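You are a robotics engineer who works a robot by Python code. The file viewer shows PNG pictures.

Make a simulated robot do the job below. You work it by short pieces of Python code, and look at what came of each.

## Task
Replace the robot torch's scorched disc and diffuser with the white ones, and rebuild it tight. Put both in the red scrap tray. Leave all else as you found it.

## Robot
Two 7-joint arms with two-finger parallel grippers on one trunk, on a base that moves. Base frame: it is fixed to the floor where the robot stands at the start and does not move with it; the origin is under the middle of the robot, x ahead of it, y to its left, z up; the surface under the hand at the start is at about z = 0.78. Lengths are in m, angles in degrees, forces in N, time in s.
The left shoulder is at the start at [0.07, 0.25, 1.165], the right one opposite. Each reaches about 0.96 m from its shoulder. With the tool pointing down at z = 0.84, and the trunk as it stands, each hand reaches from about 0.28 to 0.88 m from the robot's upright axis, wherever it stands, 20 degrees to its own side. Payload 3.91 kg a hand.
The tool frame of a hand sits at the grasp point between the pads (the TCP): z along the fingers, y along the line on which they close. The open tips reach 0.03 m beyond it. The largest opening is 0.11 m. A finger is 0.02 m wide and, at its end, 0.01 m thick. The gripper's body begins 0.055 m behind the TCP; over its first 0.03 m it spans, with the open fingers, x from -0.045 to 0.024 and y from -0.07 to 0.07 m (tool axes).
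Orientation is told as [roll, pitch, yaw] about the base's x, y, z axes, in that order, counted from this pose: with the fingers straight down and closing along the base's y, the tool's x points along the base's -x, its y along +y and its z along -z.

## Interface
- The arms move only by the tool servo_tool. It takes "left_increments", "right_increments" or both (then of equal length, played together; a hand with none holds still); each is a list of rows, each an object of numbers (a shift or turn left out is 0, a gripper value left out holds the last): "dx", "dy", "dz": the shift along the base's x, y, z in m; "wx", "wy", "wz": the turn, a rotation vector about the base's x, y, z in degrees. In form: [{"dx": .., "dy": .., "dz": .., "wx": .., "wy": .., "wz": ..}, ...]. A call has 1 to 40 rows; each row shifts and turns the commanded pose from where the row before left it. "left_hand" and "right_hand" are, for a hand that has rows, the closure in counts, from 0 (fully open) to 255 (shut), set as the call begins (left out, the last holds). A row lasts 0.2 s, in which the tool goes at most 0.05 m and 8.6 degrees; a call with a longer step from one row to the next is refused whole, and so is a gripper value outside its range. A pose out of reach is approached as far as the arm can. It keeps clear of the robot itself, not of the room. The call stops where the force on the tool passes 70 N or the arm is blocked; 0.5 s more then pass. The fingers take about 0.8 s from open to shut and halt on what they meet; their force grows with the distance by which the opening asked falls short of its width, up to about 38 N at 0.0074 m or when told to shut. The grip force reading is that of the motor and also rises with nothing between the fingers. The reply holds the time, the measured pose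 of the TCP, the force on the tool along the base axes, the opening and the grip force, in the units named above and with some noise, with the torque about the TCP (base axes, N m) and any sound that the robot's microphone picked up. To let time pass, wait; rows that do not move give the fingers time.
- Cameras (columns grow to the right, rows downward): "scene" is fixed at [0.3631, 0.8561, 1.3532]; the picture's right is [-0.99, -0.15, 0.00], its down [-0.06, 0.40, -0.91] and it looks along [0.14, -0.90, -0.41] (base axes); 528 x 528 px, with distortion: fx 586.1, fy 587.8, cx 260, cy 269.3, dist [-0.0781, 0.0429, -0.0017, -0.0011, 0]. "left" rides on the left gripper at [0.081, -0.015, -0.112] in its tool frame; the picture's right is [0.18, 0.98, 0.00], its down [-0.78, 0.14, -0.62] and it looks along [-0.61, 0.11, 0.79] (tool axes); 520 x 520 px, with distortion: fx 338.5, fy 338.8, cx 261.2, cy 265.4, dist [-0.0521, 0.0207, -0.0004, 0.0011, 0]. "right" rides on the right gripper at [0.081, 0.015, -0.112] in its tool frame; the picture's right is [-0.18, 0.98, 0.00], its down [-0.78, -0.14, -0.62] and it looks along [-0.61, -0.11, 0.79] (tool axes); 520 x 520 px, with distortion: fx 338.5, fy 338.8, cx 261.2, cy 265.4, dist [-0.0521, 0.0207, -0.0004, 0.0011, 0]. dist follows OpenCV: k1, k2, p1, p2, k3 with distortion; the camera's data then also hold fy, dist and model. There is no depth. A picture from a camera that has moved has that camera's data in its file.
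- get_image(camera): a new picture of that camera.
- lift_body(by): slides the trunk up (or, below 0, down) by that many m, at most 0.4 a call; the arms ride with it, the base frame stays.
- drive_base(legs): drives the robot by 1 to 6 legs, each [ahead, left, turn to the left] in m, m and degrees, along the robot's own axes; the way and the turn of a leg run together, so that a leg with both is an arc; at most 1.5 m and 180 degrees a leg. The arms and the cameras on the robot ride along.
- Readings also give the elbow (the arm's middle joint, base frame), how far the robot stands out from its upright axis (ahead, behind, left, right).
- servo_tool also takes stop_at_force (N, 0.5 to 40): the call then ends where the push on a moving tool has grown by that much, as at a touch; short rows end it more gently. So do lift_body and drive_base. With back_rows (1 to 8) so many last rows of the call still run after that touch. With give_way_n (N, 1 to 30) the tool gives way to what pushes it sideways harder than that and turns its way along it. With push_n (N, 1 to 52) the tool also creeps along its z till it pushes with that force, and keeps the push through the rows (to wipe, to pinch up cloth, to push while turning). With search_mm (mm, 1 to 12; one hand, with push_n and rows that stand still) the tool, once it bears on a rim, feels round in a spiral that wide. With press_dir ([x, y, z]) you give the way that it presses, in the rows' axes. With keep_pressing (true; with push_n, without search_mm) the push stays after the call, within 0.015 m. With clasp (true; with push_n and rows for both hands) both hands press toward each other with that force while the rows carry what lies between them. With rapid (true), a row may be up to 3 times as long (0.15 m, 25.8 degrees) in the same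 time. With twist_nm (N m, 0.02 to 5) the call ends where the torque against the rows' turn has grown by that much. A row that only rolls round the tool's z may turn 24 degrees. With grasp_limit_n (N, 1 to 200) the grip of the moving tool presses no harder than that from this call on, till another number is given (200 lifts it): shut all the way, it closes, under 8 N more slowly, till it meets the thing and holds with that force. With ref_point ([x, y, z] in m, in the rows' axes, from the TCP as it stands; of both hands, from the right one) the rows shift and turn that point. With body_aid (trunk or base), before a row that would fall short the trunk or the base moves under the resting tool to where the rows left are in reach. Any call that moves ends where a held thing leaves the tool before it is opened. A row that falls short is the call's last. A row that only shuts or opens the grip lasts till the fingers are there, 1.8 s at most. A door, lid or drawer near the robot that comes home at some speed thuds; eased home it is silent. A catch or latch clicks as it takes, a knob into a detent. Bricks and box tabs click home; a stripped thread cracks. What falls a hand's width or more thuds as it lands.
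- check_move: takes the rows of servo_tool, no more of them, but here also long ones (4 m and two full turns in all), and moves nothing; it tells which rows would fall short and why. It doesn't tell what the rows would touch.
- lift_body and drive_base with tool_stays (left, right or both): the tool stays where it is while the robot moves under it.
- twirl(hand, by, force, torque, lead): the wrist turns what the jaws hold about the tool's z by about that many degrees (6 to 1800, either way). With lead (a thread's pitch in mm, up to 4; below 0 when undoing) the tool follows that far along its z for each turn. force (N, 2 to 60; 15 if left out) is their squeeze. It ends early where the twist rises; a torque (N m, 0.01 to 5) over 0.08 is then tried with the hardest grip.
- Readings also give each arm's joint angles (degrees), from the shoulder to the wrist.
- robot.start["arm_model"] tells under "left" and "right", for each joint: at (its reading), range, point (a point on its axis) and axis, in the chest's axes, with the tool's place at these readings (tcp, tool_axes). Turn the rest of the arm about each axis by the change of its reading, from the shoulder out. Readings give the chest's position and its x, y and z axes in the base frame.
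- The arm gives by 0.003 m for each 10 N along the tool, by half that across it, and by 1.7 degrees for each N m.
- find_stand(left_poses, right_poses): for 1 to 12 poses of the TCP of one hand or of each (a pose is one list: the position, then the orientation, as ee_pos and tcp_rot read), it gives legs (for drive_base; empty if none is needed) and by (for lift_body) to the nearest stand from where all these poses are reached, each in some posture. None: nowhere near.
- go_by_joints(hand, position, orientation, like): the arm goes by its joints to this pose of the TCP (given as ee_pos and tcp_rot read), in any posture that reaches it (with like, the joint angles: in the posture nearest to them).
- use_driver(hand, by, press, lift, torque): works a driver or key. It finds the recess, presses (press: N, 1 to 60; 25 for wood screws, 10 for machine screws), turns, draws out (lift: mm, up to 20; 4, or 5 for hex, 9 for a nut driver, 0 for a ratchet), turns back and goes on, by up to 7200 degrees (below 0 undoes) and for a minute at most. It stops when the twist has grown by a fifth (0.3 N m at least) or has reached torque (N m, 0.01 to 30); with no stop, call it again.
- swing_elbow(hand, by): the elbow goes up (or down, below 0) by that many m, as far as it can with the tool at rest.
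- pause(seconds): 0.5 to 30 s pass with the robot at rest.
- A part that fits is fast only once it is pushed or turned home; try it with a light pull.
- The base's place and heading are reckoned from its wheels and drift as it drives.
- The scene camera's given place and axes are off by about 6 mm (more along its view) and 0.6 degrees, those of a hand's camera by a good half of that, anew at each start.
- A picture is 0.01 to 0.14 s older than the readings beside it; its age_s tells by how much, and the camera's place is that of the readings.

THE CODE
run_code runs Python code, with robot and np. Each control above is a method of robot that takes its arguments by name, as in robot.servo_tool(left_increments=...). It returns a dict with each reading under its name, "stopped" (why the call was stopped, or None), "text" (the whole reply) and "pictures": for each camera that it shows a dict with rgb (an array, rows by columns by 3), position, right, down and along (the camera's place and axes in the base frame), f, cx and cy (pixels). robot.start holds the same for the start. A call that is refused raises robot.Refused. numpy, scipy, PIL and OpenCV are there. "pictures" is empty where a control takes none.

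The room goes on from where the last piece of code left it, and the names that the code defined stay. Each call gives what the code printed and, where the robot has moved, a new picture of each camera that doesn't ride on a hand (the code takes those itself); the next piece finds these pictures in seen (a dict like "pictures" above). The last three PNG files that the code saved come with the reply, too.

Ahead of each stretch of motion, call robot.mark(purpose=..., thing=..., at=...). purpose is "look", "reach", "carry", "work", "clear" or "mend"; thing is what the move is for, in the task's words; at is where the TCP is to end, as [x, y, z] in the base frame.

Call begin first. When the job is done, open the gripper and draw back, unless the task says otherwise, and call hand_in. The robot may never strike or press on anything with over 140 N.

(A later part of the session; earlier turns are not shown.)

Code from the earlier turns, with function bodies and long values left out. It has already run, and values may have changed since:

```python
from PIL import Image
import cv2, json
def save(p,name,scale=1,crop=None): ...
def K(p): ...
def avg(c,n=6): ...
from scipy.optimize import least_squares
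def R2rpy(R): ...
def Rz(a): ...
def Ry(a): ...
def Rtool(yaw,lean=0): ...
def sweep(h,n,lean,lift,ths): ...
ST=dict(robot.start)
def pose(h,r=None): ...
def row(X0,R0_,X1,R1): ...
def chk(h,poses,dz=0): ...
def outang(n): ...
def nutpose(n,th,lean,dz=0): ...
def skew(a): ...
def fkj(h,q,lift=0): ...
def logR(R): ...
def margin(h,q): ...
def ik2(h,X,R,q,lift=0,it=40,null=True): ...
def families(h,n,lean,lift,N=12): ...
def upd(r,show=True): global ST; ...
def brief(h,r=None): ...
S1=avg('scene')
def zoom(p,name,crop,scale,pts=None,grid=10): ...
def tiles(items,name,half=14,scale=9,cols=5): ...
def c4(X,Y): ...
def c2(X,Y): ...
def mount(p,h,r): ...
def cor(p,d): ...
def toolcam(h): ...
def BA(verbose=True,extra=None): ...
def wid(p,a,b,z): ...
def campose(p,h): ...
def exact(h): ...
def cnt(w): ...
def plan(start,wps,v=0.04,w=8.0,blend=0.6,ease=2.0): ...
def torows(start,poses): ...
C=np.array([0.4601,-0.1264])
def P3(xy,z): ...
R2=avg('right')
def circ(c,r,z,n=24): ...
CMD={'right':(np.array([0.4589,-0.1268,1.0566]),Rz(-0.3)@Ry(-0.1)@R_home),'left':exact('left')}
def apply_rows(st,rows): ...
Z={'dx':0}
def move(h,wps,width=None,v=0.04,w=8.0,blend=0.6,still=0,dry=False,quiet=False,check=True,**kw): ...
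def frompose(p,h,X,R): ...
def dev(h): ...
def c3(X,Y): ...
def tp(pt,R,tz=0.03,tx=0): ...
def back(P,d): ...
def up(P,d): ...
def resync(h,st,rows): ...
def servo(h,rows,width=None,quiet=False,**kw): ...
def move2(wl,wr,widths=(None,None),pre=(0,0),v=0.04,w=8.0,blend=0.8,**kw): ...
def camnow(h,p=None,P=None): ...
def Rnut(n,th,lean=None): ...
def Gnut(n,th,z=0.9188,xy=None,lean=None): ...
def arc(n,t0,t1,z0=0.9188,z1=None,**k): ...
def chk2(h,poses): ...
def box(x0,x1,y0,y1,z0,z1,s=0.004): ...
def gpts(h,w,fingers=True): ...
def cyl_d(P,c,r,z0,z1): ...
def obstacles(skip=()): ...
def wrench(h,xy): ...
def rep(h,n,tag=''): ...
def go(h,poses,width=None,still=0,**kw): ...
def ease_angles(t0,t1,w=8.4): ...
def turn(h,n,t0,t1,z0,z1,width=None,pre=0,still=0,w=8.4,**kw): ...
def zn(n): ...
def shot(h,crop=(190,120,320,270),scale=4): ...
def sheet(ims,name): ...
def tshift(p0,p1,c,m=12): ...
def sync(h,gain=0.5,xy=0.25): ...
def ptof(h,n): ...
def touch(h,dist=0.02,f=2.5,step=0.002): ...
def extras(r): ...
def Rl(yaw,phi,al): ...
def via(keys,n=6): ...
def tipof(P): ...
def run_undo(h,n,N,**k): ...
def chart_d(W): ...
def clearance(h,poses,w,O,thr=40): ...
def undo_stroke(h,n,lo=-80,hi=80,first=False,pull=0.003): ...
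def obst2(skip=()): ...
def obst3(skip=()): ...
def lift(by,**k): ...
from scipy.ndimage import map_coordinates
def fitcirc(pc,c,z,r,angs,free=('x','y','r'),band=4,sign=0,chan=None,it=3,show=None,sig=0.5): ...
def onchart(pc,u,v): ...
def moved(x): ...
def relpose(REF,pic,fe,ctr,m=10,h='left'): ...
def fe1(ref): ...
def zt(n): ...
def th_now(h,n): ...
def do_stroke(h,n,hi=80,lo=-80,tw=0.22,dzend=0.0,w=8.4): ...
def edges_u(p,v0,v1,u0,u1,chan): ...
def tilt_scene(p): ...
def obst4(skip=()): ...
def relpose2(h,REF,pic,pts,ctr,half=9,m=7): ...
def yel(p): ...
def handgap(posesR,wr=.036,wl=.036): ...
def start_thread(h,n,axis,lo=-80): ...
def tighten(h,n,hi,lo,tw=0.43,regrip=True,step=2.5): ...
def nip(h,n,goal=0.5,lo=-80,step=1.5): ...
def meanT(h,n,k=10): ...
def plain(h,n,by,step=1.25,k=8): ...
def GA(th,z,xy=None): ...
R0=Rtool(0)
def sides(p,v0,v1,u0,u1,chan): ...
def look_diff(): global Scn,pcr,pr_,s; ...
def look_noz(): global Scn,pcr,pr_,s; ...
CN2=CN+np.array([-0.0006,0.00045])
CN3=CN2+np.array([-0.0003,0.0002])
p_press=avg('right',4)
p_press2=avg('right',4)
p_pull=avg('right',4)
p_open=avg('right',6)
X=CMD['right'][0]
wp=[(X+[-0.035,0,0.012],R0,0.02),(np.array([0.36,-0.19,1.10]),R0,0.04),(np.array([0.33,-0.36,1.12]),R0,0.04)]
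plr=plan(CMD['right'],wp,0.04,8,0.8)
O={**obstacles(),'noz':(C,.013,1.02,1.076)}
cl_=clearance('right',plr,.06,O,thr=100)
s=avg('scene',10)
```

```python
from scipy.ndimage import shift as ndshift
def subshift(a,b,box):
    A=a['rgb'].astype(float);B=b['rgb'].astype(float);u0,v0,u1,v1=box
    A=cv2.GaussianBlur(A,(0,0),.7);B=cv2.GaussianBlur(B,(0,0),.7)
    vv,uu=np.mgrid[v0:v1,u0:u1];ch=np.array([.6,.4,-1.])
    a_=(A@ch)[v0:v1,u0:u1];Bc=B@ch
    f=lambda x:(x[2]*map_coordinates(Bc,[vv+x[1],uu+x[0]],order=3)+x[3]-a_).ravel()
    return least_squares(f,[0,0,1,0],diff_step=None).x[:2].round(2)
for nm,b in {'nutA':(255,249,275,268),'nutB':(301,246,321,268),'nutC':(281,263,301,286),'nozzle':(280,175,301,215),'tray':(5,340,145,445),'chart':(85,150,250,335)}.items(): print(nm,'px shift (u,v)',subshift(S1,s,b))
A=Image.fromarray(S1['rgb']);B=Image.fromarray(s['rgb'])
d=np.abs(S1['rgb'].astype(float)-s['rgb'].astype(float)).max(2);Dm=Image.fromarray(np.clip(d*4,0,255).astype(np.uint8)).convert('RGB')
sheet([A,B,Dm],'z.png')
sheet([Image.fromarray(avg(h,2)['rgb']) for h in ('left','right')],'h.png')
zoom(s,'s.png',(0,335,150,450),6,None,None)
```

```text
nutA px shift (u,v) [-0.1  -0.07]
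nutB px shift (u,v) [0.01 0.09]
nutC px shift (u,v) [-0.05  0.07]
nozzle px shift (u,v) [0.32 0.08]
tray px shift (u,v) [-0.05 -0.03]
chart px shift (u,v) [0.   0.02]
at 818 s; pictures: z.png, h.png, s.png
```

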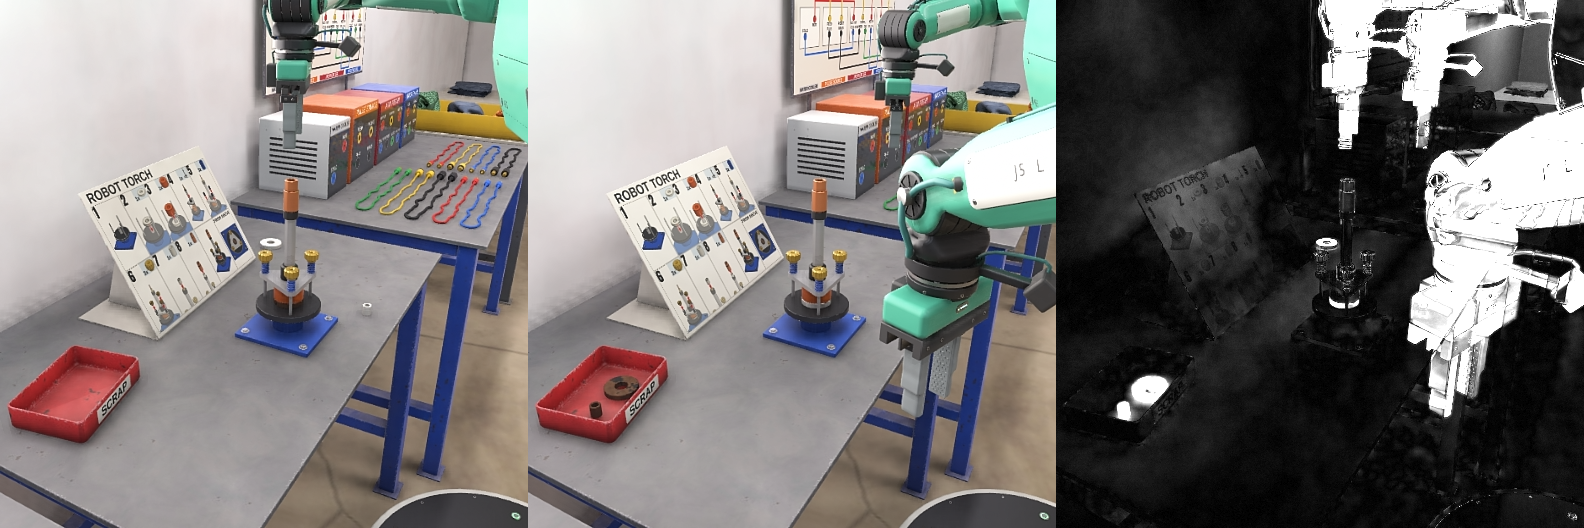

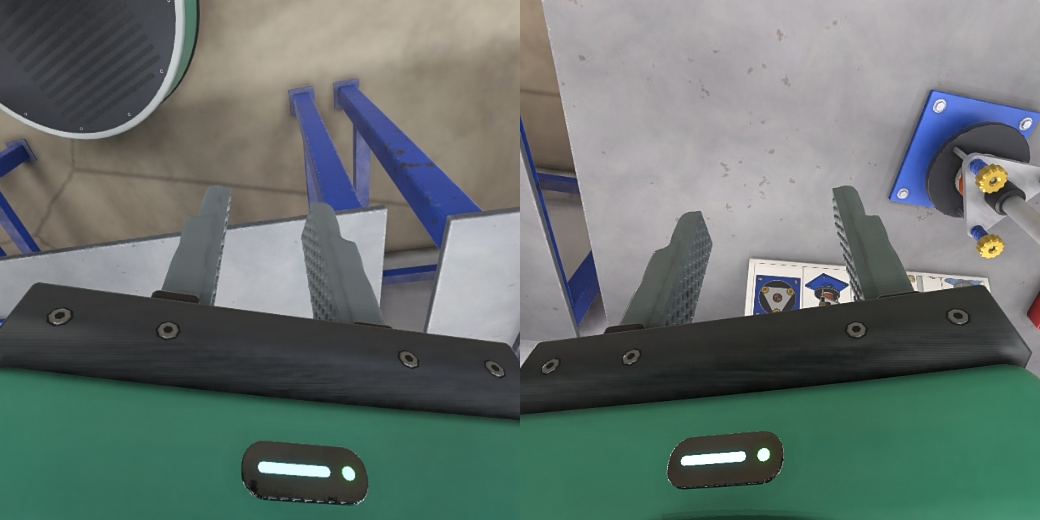

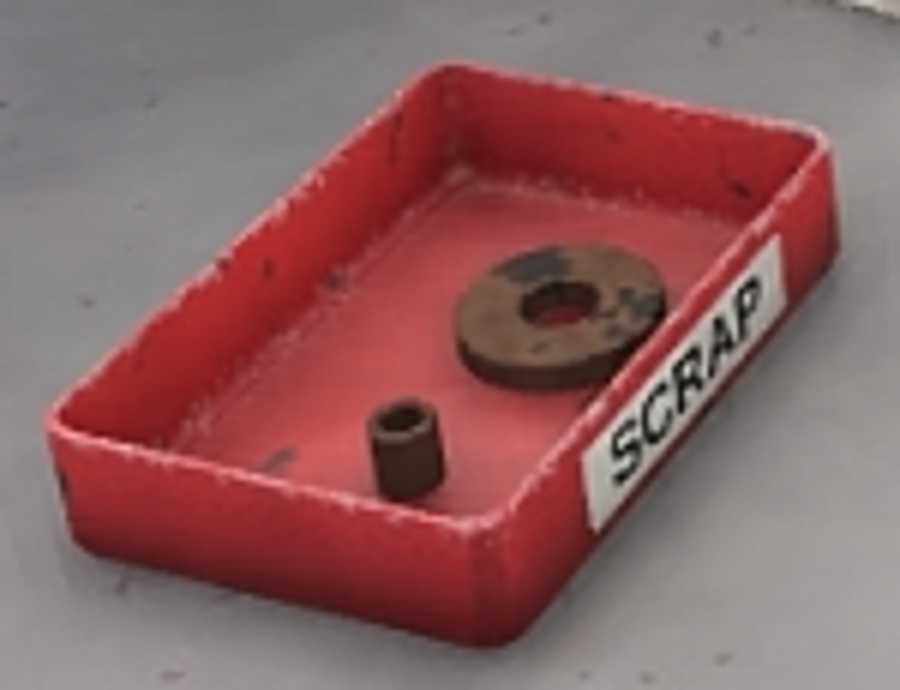

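Request:
hand_in()

```text
Handed in.
```

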